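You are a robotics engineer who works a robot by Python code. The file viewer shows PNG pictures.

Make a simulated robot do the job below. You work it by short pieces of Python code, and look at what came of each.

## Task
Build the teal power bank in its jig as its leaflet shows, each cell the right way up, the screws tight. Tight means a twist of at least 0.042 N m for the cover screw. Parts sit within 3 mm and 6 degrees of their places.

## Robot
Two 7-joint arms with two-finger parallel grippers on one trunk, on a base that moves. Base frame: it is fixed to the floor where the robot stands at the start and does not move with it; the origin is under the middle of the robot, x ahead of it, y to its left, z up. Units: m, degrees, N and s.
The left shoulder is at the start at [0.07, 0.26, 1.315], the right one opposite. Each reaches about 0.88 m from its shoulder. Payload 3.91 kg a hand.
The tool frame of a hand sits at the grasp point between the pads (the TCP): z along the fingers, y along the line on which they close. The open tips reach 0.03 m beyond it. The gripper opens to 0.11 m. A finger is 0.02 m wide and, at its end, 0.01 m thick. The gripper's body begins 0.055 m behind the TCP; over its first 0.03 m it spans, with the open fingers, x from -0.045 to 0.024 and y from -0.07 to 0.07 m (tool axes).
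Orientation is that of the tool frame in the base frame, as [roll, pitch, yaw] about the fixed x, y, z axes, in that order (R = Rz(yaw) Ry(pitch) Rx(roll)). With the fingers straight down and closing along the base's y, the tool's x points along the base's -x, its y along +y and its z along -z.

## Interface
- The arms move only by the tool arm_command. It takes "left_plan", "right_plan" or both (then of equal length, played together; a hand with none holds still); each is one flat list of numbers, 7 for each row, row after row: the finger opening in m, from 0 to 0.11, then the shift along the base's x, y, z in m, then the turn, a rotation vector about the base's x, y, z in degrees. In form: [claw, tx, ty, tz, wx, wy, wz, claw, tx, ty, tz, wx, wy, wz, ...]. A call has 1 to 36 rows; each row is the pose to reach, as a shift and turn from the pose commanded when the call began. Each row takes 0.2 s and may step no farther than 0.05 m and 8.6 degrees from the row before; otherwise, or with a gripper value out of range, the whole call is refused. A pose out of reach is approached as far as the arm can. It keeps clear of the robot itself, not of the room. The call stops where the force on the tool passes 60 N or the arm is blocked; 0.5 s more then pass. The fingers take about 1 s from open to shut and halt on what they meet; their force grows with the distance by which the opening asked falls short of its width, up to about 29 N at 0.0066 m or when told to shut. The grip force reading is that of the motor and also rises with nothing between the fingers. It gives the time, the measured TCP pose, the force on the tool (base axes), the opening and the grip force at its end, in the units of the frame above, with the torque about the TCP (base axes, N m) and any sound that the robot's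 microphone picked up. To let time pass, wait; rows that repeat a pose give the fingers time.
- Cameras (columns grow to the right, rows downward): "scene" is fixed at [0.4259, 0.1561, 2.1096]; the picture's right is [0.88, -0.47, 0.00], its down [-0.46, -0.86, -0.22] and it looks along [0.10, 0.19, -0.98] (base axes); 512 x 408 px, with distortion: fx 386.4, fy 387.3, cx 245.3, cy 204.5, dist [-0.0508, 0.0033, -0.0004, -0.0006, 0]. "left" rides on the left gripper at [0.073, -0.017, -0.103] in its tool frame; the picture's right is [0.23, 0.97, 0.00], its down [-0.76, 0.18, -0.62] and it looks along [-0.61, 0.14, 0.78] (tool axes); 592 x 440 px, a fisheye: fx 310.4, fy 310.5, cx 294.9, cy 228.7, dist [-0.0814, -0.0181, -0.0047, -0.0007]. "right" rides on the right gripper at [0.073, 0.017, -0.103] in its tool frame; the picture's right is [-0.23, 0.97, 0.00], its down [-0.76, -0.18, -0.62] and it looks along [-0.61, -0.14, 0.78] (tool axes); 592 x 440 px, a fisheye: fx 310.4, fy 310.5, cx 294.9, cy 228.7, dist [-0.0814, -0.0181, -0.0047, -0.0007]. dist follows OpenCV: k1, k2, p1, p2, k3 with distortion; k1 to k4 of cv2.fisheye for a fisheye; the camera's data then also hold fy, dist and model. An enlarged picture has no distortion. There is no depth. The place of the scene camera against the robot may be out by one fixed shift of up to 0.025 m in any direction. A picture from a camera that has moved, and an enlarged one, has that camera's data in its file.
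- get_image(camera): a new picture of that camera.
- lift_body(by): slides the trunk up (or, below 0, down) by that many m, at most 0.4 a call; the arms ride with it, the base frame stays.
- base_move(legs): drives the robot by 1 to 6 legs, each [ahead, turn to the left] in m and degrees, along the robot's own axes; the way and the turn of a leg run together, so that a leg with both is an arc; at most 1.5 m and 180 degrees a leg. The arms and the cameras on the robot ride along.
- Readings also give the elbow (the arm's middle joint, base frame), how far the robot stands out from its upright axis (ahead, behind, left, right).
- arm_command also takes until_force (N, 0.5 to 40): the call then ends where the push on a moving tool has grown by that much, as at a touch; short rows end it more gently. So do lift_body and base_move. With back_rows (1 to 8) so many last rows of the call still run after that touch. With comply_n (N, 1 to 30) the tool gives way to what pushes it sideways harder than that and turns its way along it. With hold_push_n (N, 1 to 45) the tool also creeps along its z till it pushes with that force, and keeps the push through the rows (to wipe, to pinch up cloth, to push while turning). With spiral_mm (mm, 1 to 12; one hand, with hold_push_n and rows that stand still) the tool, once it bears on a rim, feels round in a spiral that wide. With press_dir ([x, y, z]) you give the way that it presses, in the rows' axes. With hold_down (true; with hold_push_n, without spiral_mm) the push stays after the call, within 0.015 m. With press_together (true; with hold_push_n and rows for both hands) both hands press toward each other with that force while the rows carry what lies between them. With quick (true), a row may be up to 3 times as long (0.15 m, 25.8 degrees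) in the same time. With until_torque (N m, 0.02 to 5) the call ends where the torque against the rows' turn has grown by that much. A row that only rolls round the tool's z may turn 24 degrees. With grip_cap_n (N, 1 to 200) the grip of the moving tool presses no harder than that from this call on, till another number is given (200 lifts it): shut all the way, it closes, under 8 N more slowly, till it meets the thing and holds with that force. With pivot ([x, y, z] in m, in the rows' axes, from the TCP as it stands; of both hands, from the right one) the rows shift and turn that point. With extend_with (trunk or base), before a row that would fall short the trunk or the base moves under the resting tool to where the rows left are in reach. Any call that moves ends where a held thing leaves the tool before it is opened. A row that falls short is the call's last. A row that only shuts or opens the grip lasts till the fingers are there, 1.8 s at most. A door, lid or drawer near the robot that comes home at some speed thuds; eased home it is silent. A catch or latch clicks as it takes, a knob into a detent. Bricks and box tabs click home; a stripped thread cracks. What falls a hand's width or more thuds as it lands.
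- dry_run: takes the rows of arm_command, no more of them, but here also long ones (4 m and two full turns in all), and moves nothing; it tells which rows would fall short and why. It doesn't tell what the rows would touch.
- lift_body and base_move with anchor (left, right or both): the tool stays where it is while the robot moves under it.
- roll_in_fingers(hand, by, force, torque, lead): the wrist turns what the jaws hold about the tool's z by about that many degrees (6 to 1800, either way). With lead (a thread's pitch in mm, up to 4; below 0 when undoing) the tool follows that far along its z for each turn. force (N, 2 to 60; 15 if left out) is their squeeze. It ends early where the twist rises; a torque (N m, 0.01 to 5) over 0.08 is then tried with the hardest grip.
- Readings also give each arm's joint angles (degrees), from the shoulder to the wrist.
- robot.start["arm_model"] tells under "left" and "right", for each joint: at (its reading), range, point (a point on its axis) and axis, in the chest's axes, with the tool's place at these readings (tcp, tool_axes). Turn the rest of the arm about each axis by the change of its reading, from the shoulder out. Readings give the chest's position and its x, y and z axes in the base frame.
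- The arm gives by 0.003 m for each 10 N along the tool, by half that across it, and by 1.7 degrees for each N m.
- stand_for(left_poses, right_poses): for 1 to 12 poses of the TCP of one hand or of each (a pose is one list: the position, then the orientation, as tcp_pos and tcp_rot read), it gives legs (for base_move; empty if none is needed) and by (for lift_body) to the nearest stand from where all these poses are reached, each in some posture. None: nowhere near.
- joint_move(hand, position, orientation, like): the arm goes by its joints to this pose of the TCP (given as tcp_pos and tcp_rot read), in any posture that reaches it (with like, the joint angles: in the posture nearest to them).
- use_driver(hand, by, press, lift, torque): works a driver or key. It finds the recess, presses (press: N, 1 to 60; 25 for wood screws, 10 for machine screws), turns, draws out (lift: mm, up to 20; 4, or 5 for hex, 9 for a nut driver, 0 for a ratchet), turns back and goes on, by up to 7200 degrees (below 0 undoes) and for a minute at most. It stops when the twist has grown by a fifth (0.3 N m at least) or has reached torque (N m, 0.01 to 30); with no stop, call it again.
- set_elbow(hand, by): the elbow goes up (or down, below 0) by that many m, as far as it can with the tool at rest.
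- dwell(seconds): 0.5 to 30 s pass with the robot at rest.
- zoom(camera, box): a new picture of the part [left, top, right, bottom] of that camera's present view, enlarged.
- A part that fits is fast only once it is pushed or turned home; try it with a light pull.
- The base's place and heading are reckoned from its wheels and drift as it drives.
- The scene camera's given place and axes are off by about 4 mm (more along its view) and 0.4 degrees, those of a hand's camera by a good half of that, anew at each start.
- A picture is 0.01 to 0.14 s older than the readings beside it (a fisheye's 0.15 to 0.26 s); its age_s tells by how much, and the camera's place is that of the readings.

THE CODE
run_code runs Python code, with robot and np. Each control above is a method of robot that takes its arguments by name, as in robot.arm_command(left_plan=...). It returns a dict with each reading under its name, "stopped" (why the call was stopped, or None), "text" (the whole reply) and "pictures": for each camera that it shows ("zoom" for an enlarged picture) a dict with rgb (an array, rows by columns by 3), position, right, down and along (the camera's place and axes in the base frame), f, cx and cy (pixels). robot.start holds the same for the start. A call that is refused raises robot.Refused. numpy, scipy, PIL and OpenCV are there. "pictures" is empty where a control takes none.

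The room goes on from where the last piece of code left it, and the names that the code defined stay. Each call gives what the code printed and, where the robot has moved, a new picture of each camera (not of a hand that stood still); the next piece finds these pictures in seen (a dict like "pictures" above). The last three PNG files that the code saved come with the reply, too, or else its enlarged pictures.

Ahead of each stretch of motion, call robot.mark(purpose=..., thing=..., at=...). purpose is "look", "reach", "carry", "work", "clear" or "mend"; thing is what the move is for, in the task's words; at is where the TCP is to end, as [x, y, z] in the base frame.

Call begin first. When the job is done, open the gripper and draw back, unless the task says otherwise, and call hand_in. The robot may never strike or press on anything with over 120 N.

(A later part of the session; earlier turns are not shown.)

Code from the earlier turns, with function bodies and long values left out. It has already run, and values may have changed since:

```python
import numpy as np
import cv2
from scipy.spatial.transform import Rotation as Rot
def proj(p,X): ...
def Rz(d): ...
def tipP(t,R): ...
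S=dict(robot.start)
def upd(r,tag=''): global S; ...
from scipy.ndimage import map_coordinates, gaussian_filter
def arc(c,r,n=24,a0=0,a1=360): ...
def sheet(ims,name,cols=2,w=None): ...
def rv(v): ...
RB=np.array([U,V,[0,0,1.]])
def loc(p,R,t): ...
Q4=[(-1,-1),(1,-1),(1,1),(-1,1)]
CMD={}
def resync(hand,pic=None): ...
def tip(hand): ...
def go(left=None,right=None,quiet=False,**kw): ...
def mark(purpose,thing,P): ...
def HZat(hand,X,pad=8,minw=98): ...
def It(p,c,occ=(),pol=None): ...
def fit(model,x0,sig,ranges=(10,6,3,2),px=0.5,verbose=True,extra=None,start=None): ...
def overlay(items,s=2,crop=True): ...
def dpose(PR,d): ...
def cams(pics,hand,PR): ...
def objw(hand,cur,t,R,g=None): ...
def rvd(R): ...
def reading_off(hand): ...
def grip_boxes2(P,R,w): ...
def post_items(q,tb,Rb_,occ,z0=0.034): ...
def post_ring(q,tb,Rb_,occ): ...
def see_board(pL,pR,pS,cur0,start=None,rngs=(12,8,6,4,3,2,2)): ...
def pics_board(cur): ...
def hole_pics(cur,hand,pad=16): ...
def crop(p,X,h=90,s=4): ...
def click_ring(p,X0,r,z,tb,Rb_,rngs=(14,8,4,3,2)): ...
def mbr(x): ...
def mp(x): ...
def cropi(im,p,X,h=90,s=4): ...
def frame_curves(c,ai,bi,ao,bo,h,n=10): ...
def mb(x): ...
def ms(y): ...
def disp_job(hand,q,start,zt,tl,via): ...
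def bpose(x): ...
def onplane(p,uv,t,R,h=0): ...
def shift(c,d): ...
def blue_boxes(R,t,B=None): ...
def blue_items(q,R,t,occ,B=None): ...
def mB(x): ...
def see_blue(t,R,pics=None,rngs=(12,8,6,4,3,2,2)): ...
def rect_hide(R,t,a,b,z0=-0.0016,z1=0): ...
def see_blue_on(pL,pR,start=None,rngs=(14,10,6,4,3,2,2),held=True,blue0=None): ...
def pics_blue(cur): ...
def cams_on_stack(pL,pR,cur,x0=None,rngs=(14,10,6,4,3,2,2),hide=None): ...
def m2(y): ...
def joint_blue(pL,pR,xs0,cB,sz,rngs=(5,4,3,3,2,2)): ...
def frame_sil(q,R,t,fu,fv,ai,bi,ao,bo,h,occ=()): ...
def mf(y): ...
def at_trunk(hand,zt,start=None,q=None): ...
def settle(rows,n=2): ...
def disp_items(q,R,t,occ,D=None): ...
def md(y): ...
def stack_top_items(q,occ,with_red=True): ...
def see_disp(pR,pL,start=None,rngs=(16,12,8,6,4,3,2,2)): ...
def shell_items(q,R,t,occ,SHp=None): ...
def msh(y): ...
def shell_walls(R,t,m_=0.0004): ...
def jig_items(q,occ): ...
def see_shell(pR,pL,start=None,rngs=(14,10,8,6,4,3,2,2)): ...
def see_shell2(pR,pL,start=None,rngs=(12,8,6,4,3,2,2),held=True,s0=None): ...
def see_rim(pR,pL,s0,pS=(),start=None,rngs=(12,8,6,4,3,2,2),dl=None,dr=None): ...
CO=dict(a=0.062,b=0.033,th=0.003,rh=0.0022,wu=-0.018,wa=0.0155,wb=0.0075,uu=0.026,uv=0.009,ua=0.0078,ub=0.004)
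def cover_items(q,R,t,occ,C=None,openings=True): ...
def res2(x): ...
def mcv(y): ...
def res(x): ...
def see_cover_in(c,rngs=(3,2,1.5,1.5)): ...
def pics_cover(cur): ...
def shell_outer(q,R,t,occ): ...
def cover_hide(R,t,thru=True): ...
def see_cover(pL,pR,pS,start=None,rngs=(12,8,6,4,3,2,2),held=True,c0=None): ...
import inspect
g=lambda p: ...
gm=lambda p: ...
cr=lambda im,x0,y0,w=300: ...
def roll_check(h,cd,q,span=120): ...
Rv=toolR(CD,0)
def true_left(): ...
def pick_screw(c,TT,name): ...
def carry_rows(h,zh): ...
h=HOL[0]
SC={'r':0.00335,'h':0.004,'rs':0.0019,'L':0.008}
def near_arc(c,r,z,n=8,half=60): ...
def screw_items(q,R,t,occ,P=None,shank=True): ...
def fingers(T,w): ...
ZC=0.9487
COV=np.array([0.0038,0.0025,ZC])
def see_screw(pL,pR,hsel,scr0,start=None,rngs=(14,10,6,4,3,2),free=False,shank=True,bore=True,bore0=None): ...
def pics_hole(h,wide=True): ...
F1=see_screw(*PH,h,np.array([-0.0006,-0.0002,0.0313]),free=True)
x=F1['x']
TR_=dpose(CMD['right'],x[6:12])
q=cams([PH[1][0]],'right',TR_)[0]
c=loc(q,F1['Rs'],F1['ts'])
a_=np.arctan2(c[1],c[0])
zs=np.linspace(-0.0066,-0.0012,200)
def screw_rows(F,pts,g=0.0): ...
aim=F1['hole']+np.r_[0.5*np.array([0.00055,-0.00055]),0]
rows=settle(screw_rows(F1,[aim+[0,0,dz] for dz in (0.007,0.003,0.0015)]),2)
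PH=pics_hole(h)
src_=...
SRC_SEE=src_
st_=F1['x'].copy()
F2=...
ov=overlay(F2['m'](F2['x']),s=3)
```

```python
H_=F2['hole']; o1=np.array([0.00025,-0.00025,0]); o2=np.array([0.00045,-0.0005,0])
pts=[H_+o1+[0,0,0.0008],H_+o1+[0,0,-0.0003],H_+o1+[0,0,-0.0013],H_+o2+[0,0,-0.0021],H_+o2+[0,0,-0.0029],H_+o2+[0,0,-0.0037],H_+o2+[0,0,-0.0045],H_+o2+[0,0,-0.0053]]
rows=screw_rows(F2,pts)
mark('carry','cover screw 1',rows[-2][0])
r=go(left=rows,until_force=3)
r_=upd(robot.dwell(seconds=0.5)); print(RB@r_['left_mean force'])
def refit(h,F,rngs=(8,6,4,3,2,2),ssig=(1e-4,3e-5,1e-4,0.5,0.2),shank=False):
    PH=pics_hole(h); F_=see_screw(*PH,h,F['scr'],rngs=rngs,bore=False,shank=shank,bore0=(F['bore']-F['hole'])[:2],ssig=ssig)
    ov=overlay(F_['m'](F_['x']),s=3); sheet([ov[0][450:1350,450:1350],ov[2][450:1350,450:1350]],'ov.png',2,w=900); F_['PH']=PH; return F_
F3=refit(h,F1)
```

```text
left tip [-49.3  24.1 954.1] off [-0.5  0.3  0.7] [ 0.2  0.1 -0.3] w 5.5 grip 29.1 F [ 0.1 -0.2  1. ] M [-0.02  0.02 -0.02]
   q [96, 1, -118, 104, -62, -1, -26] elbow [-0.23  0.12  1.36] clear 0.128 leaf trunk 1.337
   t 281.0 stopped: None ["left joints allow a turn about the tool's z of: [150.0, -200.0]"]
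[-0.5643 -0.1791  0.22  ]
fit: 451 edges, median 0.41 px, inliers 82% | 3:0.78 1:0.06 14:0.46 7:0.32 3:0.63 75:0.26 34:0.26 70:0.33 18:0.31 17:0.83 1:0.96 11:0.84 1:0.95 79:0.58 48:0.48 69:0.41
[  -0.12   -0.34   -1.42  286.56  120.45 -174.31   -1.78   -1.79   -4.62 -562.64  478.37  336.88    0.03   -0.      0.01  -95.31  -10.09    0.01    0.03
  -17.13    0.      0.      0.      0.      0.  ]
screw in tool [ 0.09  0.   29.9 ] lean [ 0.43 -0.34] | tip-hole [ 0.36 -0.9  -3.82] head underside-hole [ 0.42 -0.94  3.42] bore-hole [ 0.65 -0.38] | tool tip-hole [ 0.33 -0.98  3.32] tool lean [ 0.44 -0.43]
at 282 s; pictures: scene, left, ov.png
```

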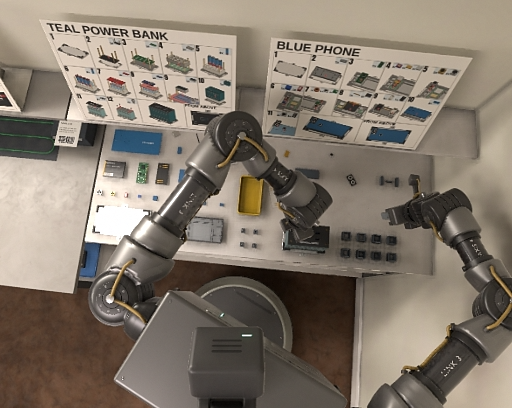

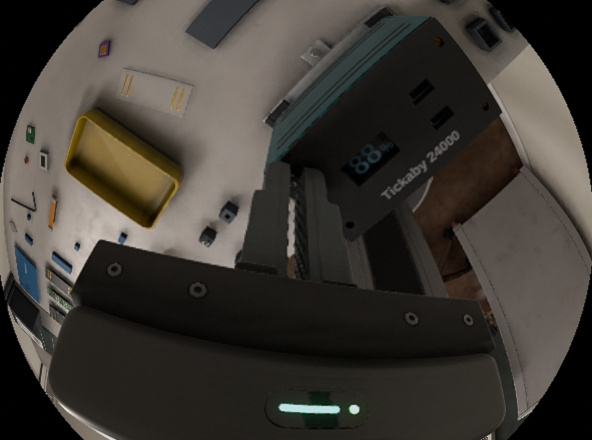

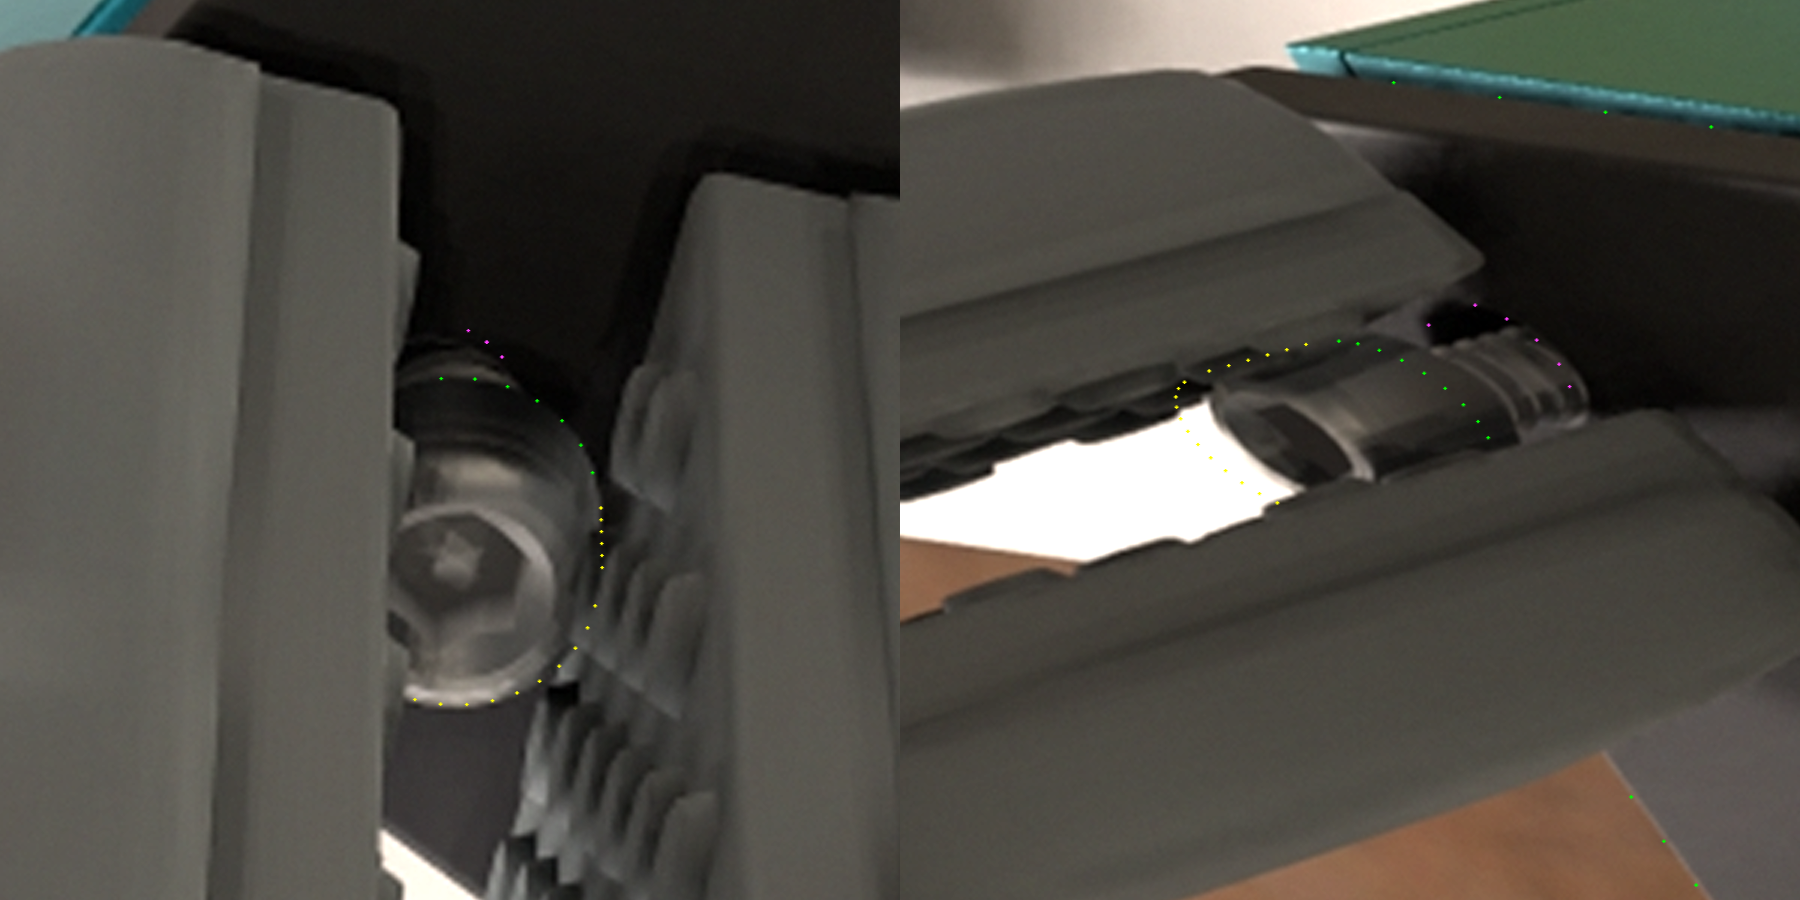

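```python
SRC_SEE=SRC_SEE.replace("ssig=(0.0008,0.0004,0.0008,2,1)):","ssig=(0.0008,0.0004,0.0008,2,1),xr=None):").replace("    hc=np.array(","    if xr is not None: dr=xr\n    hc=np.array(").replace("+[0.002]*3+[0.3]*3+","+([0.002]*3+[0.3]*3 if xr is None else [0.0004]*3+[0.1]*3)+").replace("+[0.0002,0.0002,0.1]+","+[0.0004,0.0004,0.2]+")
exec(SRC_SEE,globals())
XR=F1['x'][6:12].copy()
PH=F3['PH']; st_=np.r_[F3['x'][:6]+[0,0,-0.0012,-0.2,-0.2,0],XR,np.zeros(13)]
F3=see_screw(*PH,h,F1['scr'],rngs=(8,6,4,3,2,2),bore=False,shank=False,bore0=(F1['bore']-F1['hole'])[:2],ssig=(1e-4,3e-5,1e-4,0.5,0.2),xr=XR,start=st_)
ov=overlay(F3['m'](F3['x']),s=3); sheet([ov[0][450:1350,450:1350],ov[2][450:1350,450:1350],cv2.resize(ov[1],(900,900),interpolation=cv2.INTER_AREA),cv2.resize(ov[3],(900,900),interpolation=cv2.INTER_AREA)],'ov.png',2,w=900); F3['PH']=PH
```

```text
fit: 446 edges, median 0.37 px, inliers 85% | 3:0.55 13:0.48 7:0.28 1:0.98 75:0.28 34:0.33 70:0.14 17:0.29 16:0.97 17:0.58 9:0.26 66:0.53 48:0.29 70:0.41
[  -0.21    0.04   -1.94   24.99  -44.39 -311.65   -0.46   -0.71   -2.88 -263.71  418.38  426.67    0.01    0.01    0.04  102.45   -0.39   -0.08    0.05
   37.29    0.      0.      0.      0.     -0.  ]
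screw in tool [ 0.08  0.01 29.93] lean [ 0.28 -0.27] | tip-hole [ 0.47 -0.65 -4.38] head underside-hole [ 0.5  -0.68  2.86] bore-hole [ 0.65 -0.38] | tool tip-hole [ 0.43 -0.71  2.8 ] tool lean [ 0.28 -0.17]
at 282 s; pictures: ov.png
```

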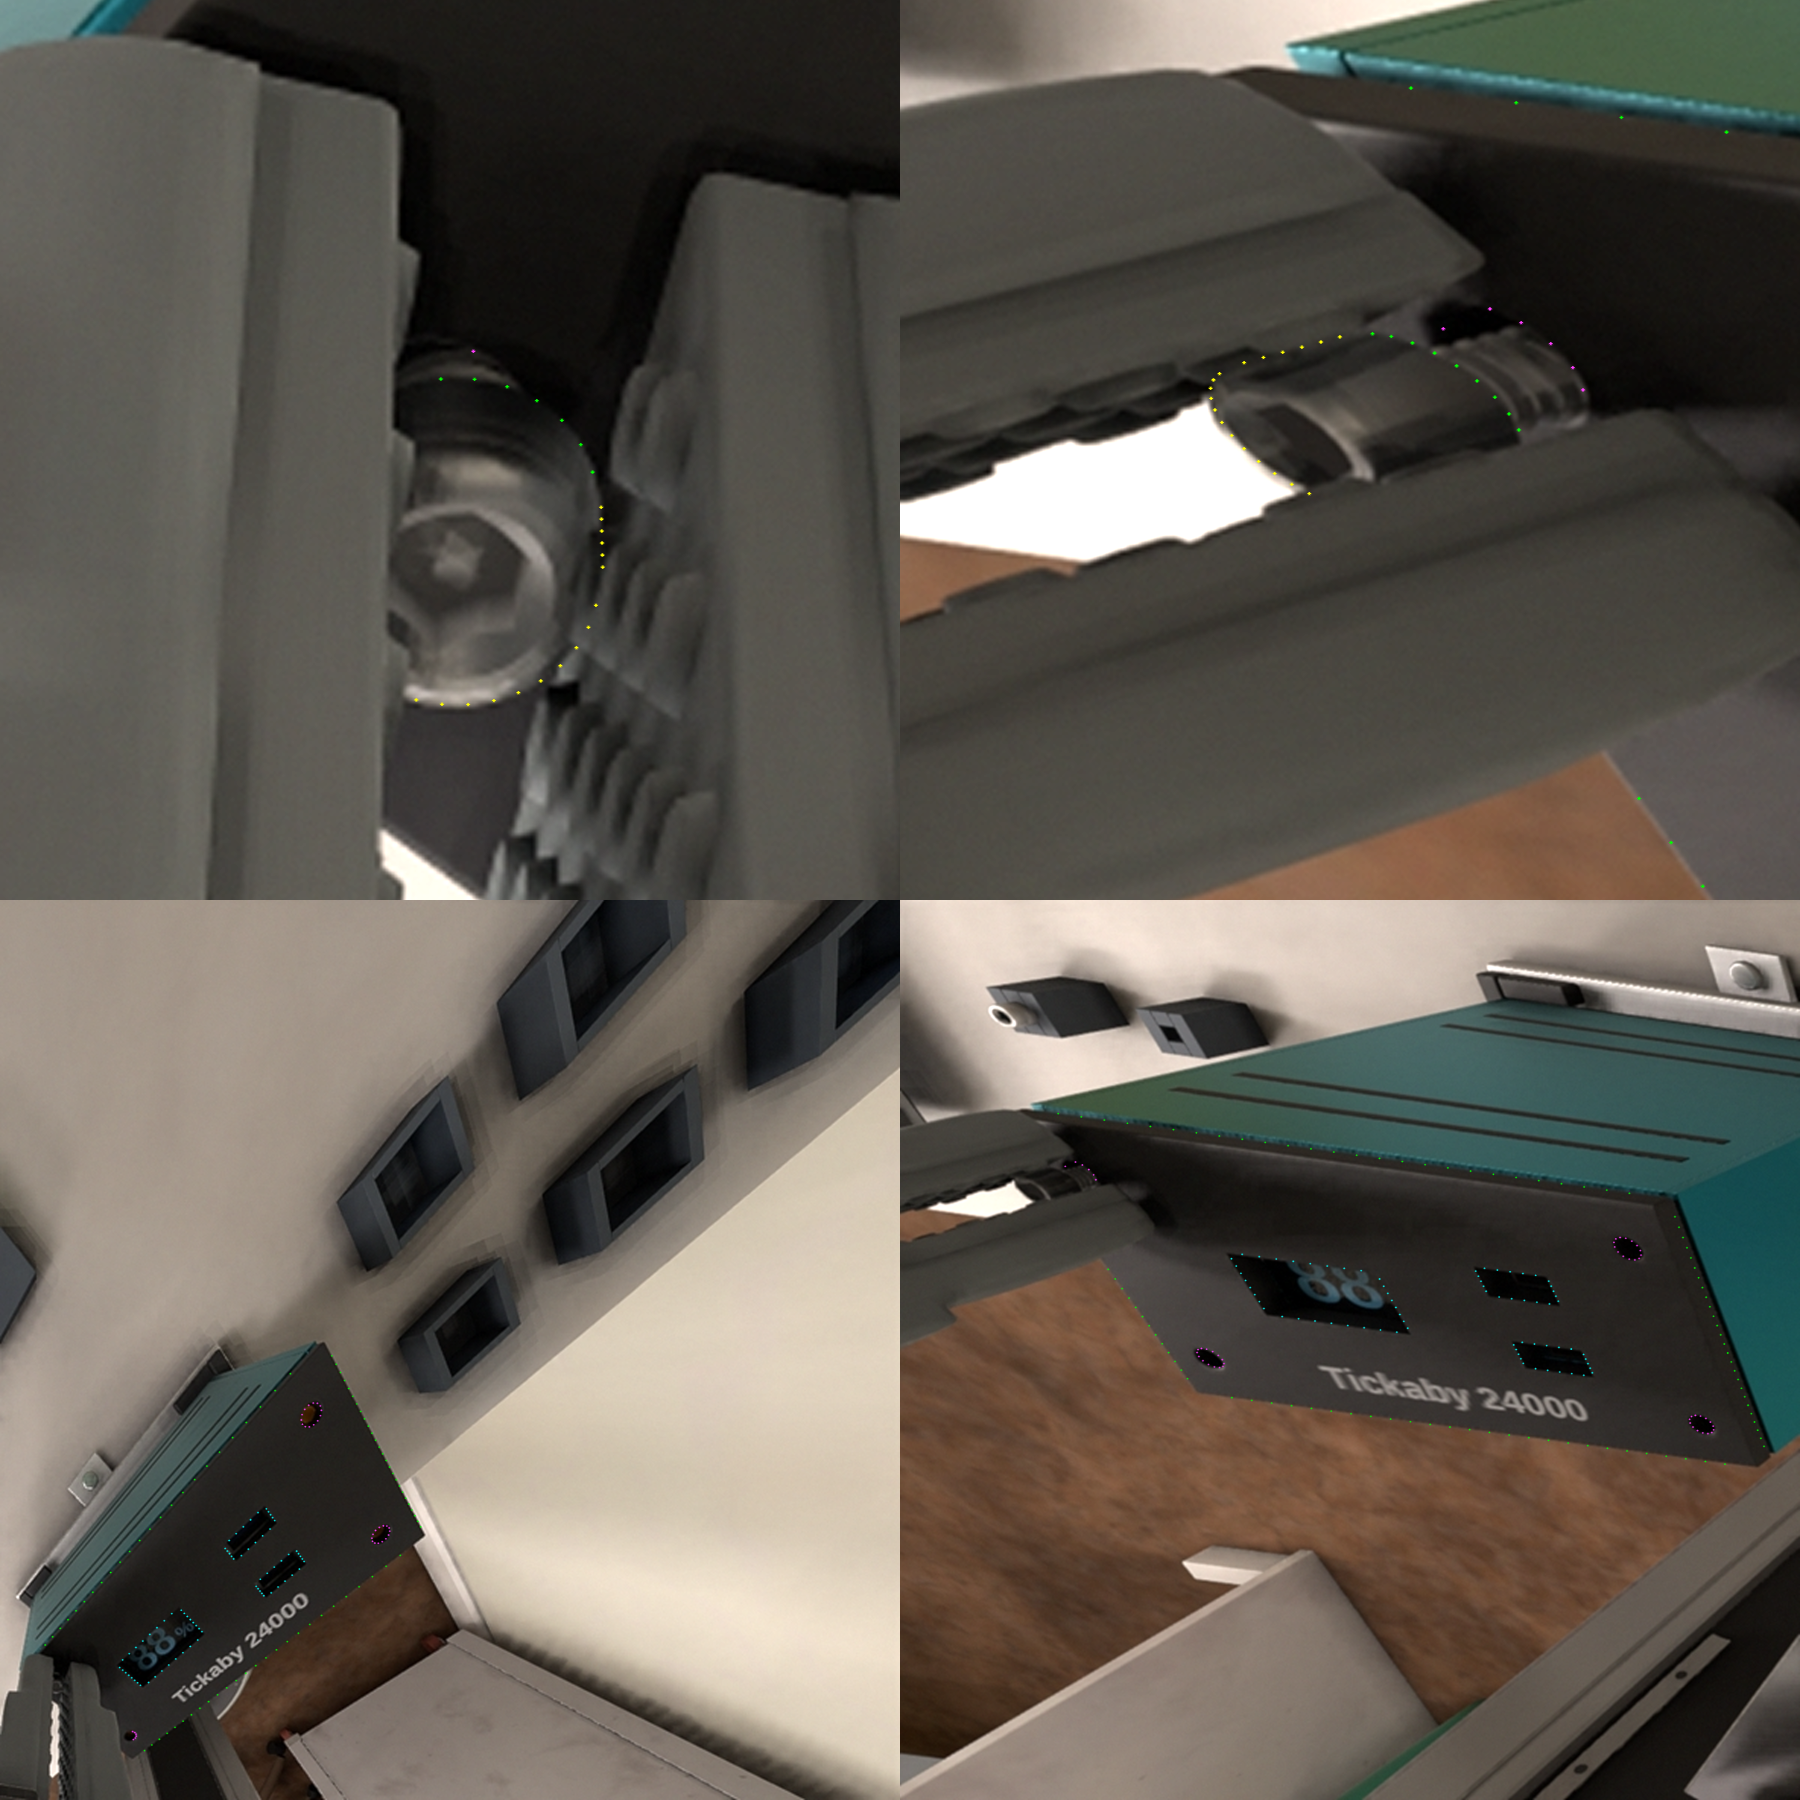

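```python
mark('work','cover screw 1',CMD['left'][0]-[0,0,0.002])
r=upd(robot.roll_in_fingers(hand='left',by=720,force=25,torque=0.06,lead=0.6),'roll')
print(r['text'])
resync('left'); print(tip('left'),CMD['left'][1])
```

```text
time: 325.5
left_tcp_pos: [0.6549, 0.2435, 0.9832]
left_tcp_rot: [-179.4, 0.0, -5.8]
left_ft_force: [0.0, -0.5, 0.7]
left_mean force: [0.12, 0.1, -0.06]
left_moment: [-0.06, 0.01, 0.03]
left_width: 0.0125
left_grip_force: 0.0
left_joint angles: [84.3, 4.9, -100.9, 102.0, -80.6, -8.3, -30.2]
left_elbow: [0.5487, 0.4414, 1.2954]
right_tcp_pos: [0.9394, 0.1291, 0.9994]
right_tcp_rot: [-179.7, -10.0, 77.0]
right_ft_force: [1.2, 0.0, 0.8]
right_mean force: [-0.12, -0.01, 0.11]
right_moment: [-0.01, 0.01, 0.0]
right_width: 0.0504
right_grip_force: 0.1
right_joint angles: [92.9, 25.0, -113.2, 79.6, -58.9, 5.0, -79.3]
right_elbow: [0.8688, -0.1292, 1.3439]
trunk travel left (down, up): [-0.847, 0.093]
robot x, y, heading: [0.3024, -0.0109, 31.4]
stands out: [0.693, 0.284, 0.33, 0.476]
chest position: [0.3031, -0.0153, 1.3369]
chest axes: [[0.8529, 0.522, -0.0002], [-0.522, 0.8529, 0.0001], [0.0002, 0.0, 1.0]]
fingers rolled: 720.0
strokes: 6
[-0.0493  0.0243  0.9529] [[ 0.887   0.4618 -0.0049]
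 [ 0.4618 -0.8869  0.0102]
 [ 0.0004 -0.0113 -0.9999]]
at 326 s; pictures: scene, left
```

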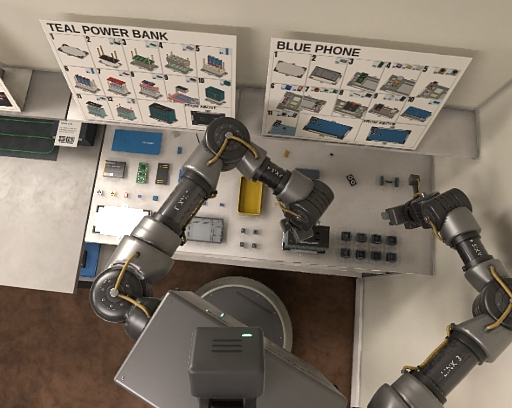

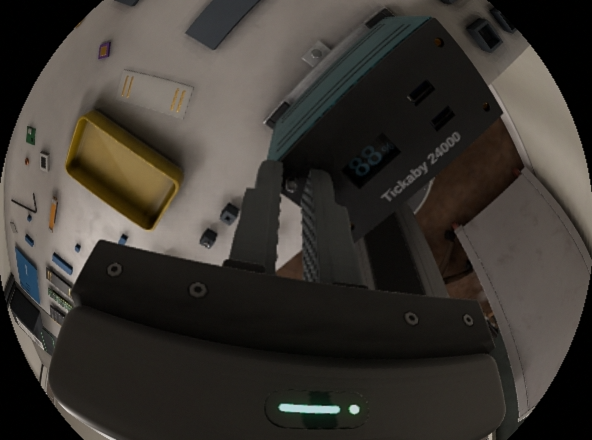

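```python
def refit(h,F,scr=None,rngs=(12,8,6,4,3,2,2),ssig=(5e-4,5e-4,6e-4,1,1),shank=False,dz=0.):
    PH=pics_hole(h); dl=reading_off('left')*[0.7,0.7,1,0.8,0.8,0.8]+[0,0,-0.0006+dz,0,0,0]
    F_=see_screw(*PH,h,F['scr'] if scr is None else np.array(scr),rngs=rngs,bore=False,shank=shank,bore0=(F['bore']-F['hole'])[:2],ssig=ssig,xr=XR,start=np.r_[dl,XR,np.zeros(13)])
    ov=overlay(F_['m'](F_['x']),s=3); sheet([ov[0][400:1400,400:1400],ov[2][400:1400,400:1400]],'ov.png',2,w=900); F_['PH']=PH; return F_
F4=refit(h,F1,scr=[0,0,0.0301])
```

```text
fit: 471 edges, median 0.34 px, inliers 83% | 7:0.13 28:0.31 11:0.72 78:0.27 27:0.32 68:0.19 18:0.34 16:0.92 28:0.49 10:0.42 65:0.54 47:0.34 68:0.40
[   0.66   -0.1    -2.62  -96.38  -77.26  -41.98   -0.46   -0.74   -3.01 -298.22  417.28  424.26   -0.51    0.02   -0.   -166.95 -265.5    -0.19    0.09
   55.87    0.      0.     -0.      0.      0.  ]
screw in tool [-0.51  0.02 30.1 ] lean [-0.06 -0.32] | tip-hole [ 0.41 -0.64 -5.79] head underside-hole [ 0.4  -0.68  1.45] bore-hole [ 0.65 -0.38] | tool tip-hole [ 0.84 -0.43  1.55] tool lean [ 0.2  -0.49]
at 326 s; pictures: ov.png
```

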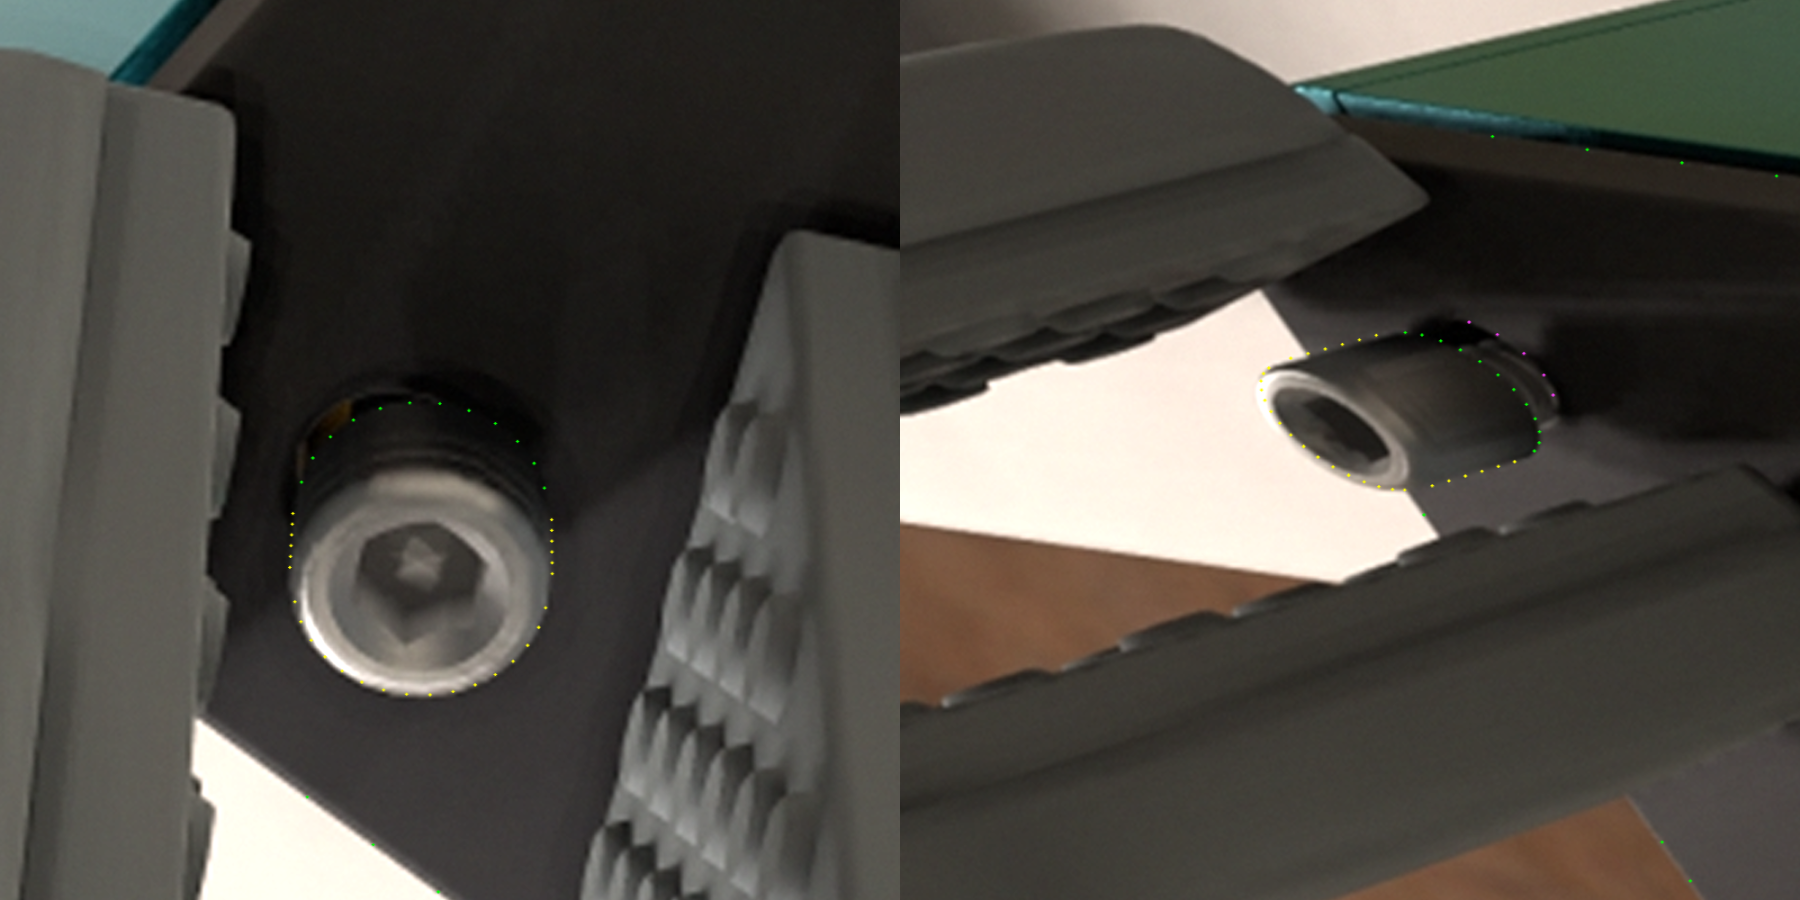

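```python
mark('work','cover screw 1',CMD['left'][0]-[0,0,0.0007])
r=upd(robot.roll_in_fingers(hand='left',by=1080,force=25,torque=0.06,lead=0.3),'roll')
def extra_(r): print([l for l in r['text'].split('\n') if not l.startswith(('right_','robot x','stands','chest','trunk'))], r['stopped'])
extra_(r); resync('left'); print(tip('left'),rvd(CMD['left'][1]@Rv.T))
```

```text
['time: 350.8', 'left_tcp_pos: [0.6569, 0.2446, 0.9815]', 'left_tcp_rot: [179.7, 0.3, -107.1]', 'left_ft_force: [0.3, 0.3, 1.5]', 'left_mean force: [-0.33, 0.02, 0.39]', 'left_moment: [0.0, 0.02, -0.02]', 'left_width: 0.0122', 'left_grip_force: 0.1', 'left_joint angles: [88.7, 3.8, -107.5, 102.4, -73.6, -5.0, -130.6]', 'left_elbow: [0.5516, 0.4359, 1.3194]', 'fingers rolled: 288.0', 'strokes: 4', 'stopped: the twist at the wrist rose to the torque asked for'] the twist at the wrist rose to the torque asked for
[-0.0486  0.0255  0.9516] [  -0.177     0.5154 -101.8796]
at 351 s; pictures: scene, left
```

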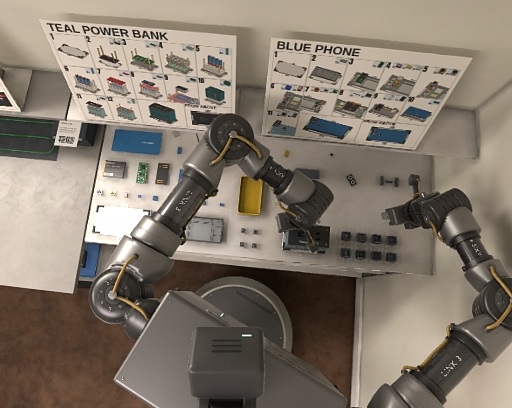

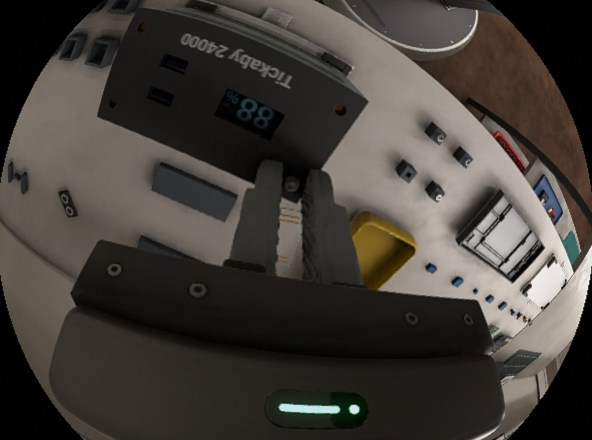

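```python
F5=refit(h,F1,scr=[0,0,0.0299])
sheet([gm(F5['PH'][0][0]),gm(F5['PH'][1][0])],'raw.png',2,w=900)
```

```text
fit: 456 edges, median 0.42 px, inliers 89% | 6:0.31 28:0.40 12:0.34 89:0.42 42:0.30 72:0.21 15:1.02 11:0.48 71:0.71 42:0.40 68:0.39
[  -0.23   -1.03   -2.28   72.5  -121.81  -82.25   -0.94   -0.64   -2.85 -345.76  361.5   428.69    0.1    -0.31   -0.14 -104.66 -190.25    0.42    0.14
 -181.08    0.      0.      0.      0.      0.  ]
screw in tool [ 0.1  -0.31 29.76] lean [ 0.09 -0.22] | tip-hole [ 0.28 -0.25 -6.35] head underside-hole [ 0.29 -0.27  0.89] bore-hole [ 0.65 -0.38] | tool tip-hole [-0.04 -0.27  0.65] tool lean [ 0.28 -0.33]
at 351 s; pictures: ov.png, raw.png
```

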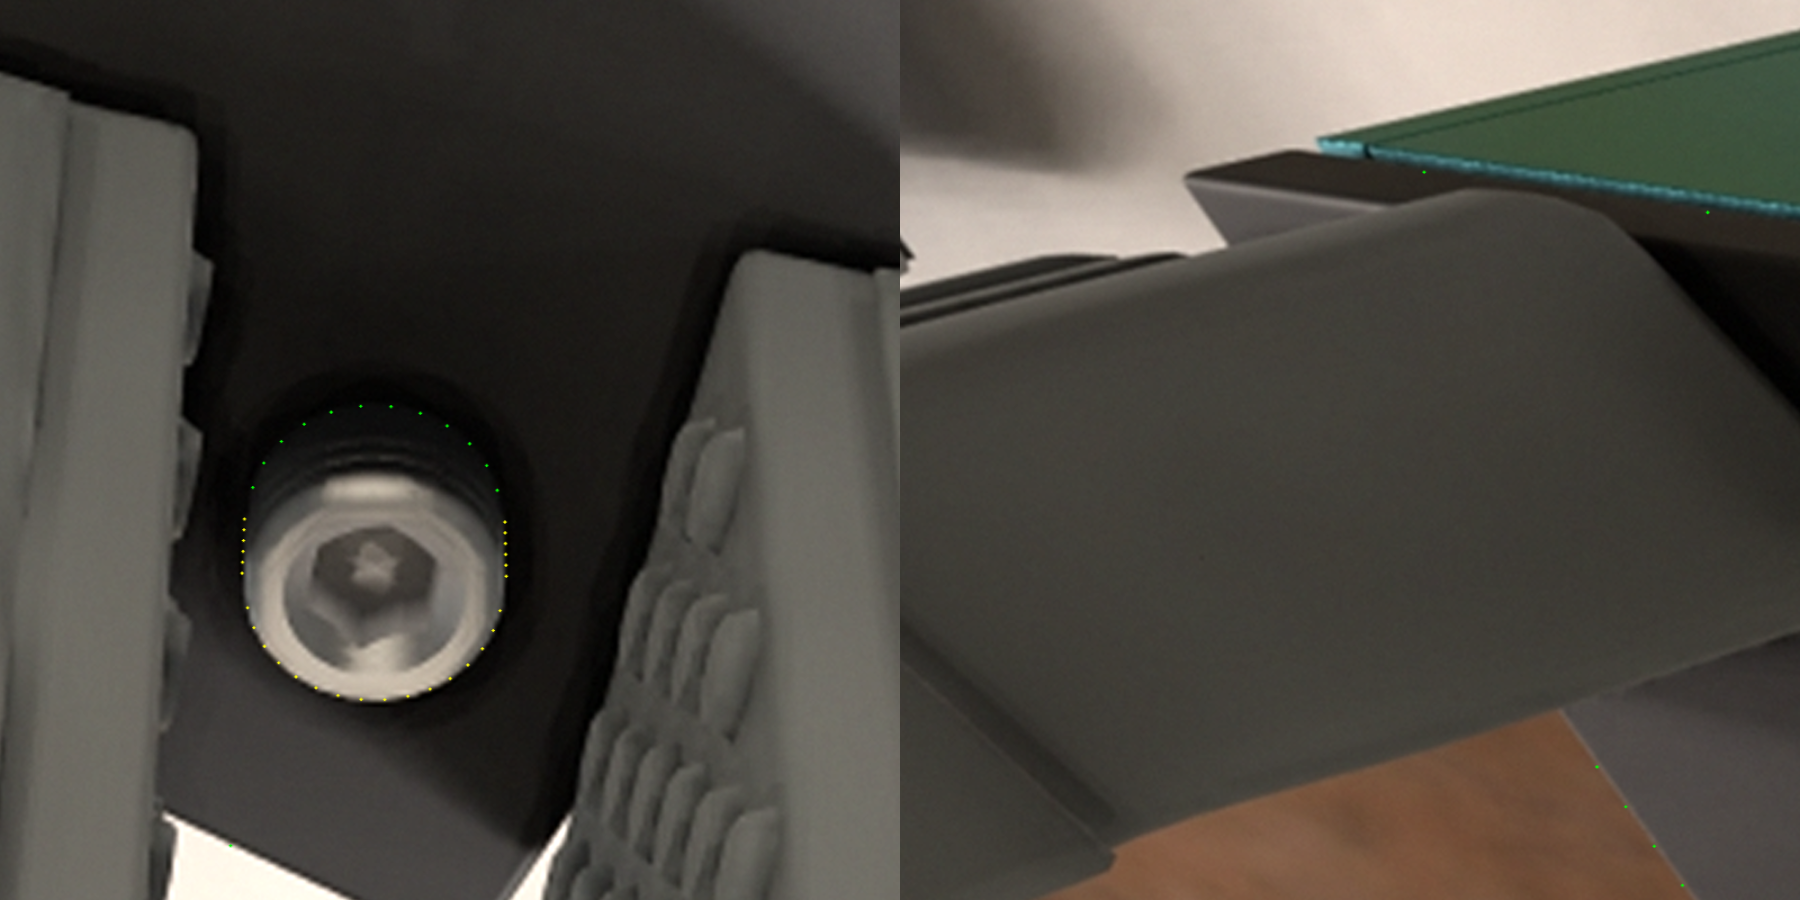

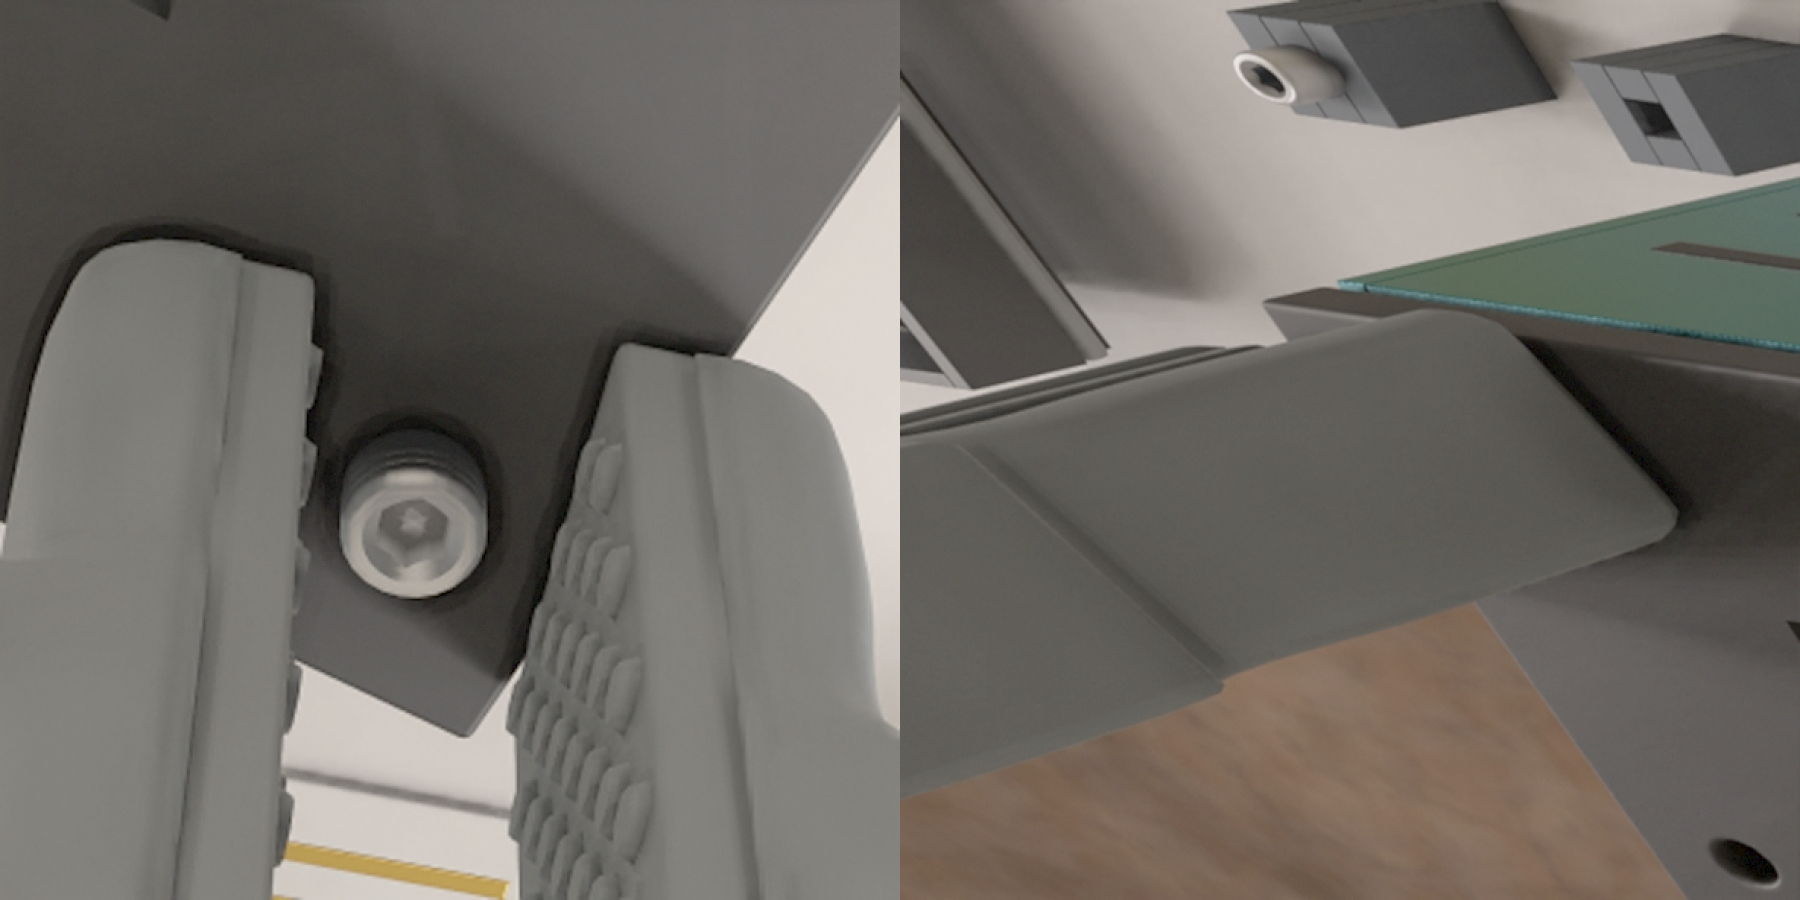

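```python
def unwind(dz,dxy=(0,0),g=0.013,extra=2):
    P_,R_=CMD['left']; P1=P_+[dxy[0],dxy[1],dz]
    ang=rvd(R_.T@Rv)[2]; n=max(1,int(np.ceil(abs(ang)/21)))
    R1=Rv@rv([0,0,-ang])     # upright again, still turned
    P1=P1+0.03*(R_[:,2]-R1[:,2])
    return settle([(P1,R1,g)]+[(P1,R1@rv([0,0,ang*(k+1)/n]),g) for k in range(n)],extra)
rows=unwind(0.0015,(0.0,-0.0004))
mark('mend','cover screw 1',rows[-1][0])
r=go(left=rows)
F6=refit(h,F1,scr=[0,0,0.0313])
```

```text
left tip [-48.6  23.8 953.9] off [ 0.  -1.2  0.8] [-0.3  0.1  0.2] w 12.2 grip 0.1 F [ 0.1 -0.1 -0.4] M [-0.01  0.01  0.  ]
   q [90, 4, -110, 103, -70, -4, -28] elbow [-0.24  0.13  1.33] clear 0.110 leaf trunk 1.340
   t 352.6 stopped: None ['left_mean force: [0.18, -0.12, 0.2]', 'right_mean force: [0.3, 0.19, -0.26]', "left joints allow a turn about the tool's z of: [150.0, -200.0]"]
fit: 471 edges, median 0.36 px, inliers 83% | 6:0.12 28:0.33 11:0.49 79:0.20 27:0.36 71:0.20 19:0.42 14:1.45 27:0.49 11:0.59 65:0.40 44:0.39 69:0.41
[  -0.3    -1.36   -2.01 -306.24   76.22  171.3    -0.83   -0.74   -2.86 -316.23  401.29  455.93    0.69   -0.38    0.36  148.85   -5.73    0.34    0.12
 -274.8     0.      0.     -0.      0.      0.  ]
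screw in tool [ 0.69 -0.38 31.66] lean [0.07 0.16] | tip-hole [ 0.25 -0.62 -6.48] head underside-hole [ 0.26 -0.6   0.76] bore-hole [ 0.65 -0.38] | tool tip-hole [-0.16 -1.25  2.42] tool lean [0.08 0.31]
at 353 s; pictures: scene, left, ov.png
```

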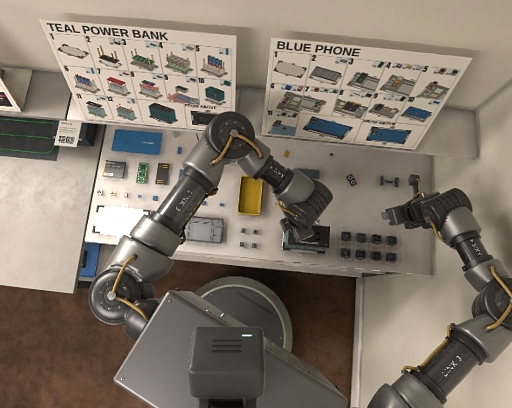

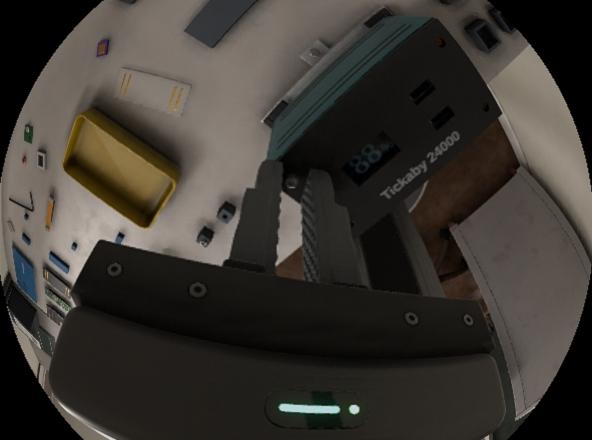

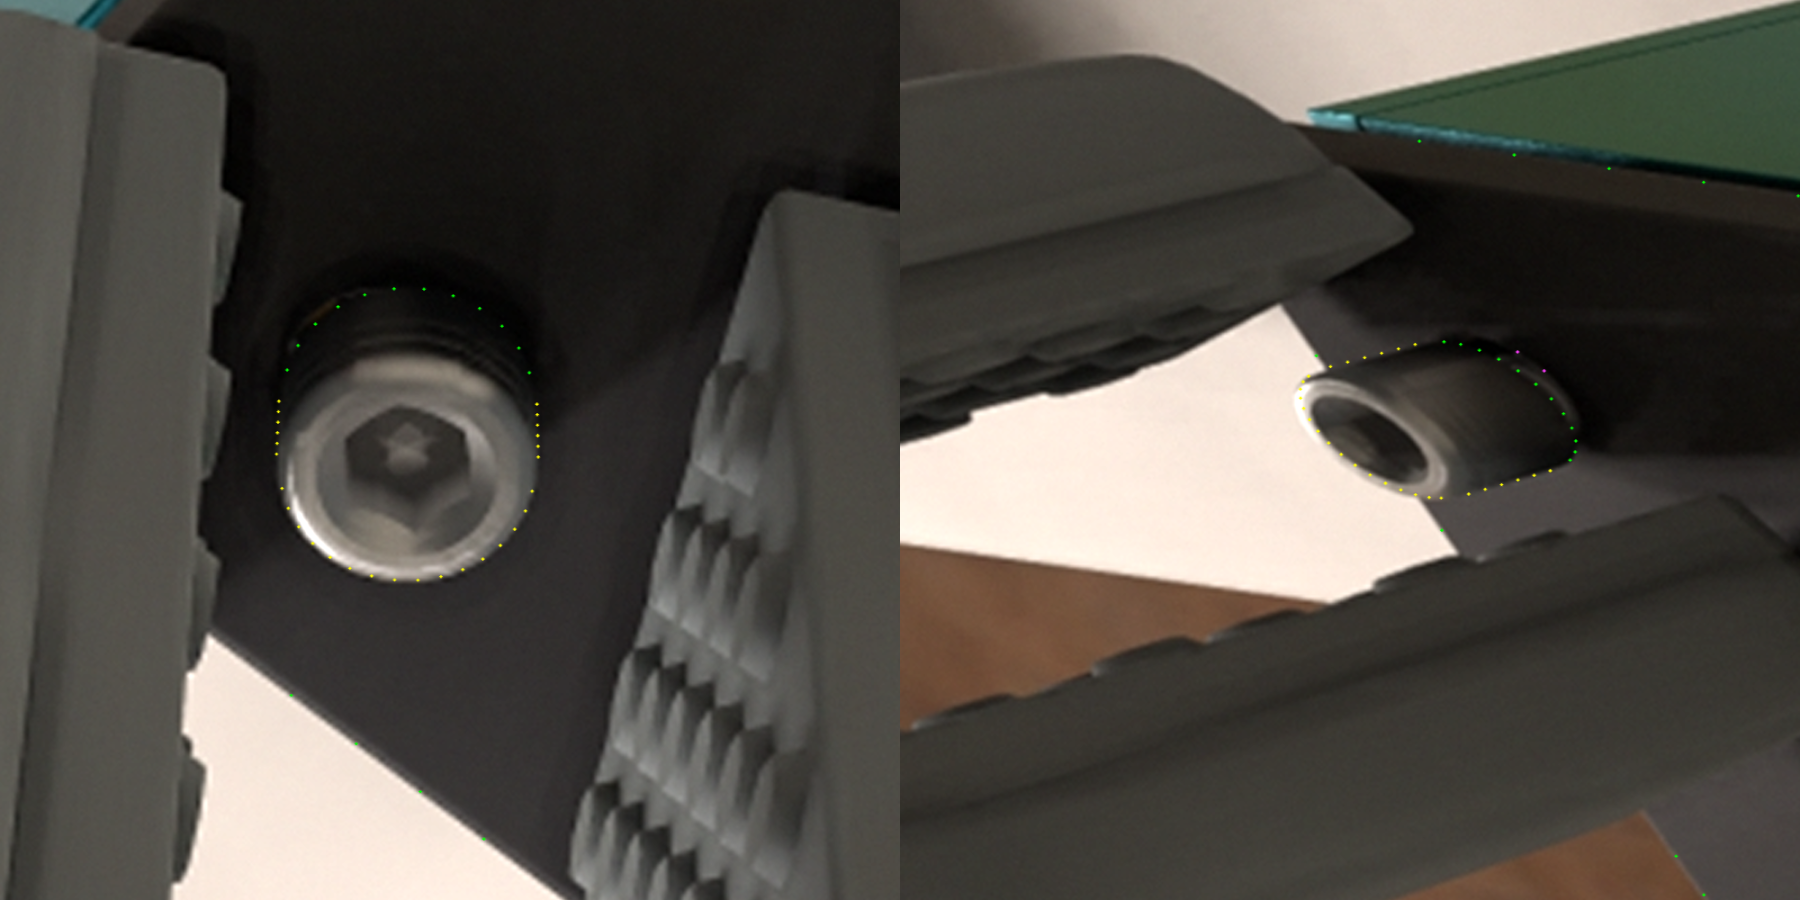

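```python
mark('work','cover screw 1',CMD['left'][0]-[0,0,0.0004])
r=upd(robot.roll_in_fingers(hand='left',by=720,force=25,torque=0.06,lead=0.3),'roll')
extra_(r); resync('left'); print(tip('left'),rvd(CMD['left'][1]@Rv.T))
F7=refit(h,F1,scr=[0,0,0.0313])
```

```text
['time: 398.5', 'left_tcp_pos: [0.6584, 0.2425, 0.9828]', 'left_tcp_rot: [179.5, 0.4, -73.4]', 'left_ft_force: [0.5, 0.6, -0.4]', 'left_mean force: [-0.43, 0.32, -0.13]', 'left_moment: [-0.05, 0.02, -0.01]', 'left_width: 0.013', 'left_grip_force: 0.0', 'left_joint angles: [86.6, 4.4, -104.6, 101.6, -76.6, -5.9, -98.0]', 'left_elbow: [0.5516, 0.4421, 1.3087]', 'fingers rolled: 598.0', 'strokes: 6', 'stopped: the twist at the wrist rose to the torque asked for'] the twist at the wrist rose to the torque asked for
[-0.0475  0.0255  0.9533] [ -0.4547   0.5017 -68.1406]
fit: 403 edges, median 0.41 px, inliers 81% | 4:0.08 26:0.37 8:0.40 69:0.10 27:0.95 65:0.44 11:0.69 12:0.50 1:0.60 68:0.62 42:0.63 70:0.38
[  -0.87   -1.08   -2.73   97.38   63.92    9.6    -0.41   -0.16   -3.49 -222.64  517.23  431.45    0.21    0.2     0.58   51.82   65.95    0.05   -0.41
 -637.16    0.      0.     -0.      0.     -0.  ]
screw in tool [ 0.21  0.2  31.88] lean [ 0.76 -0.06] | tip-hole [ 0.37 -0.51 -7.28] head underside-hole [ 0.47 -0.52 -0.04] bore-hole [ 0.65 -0.38] | tool tip-hole [ 0.46 -0.23  1.84] tool lean [ 0.7  -0.01]
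at 399 s; pictures: scene, left, ov.png
```

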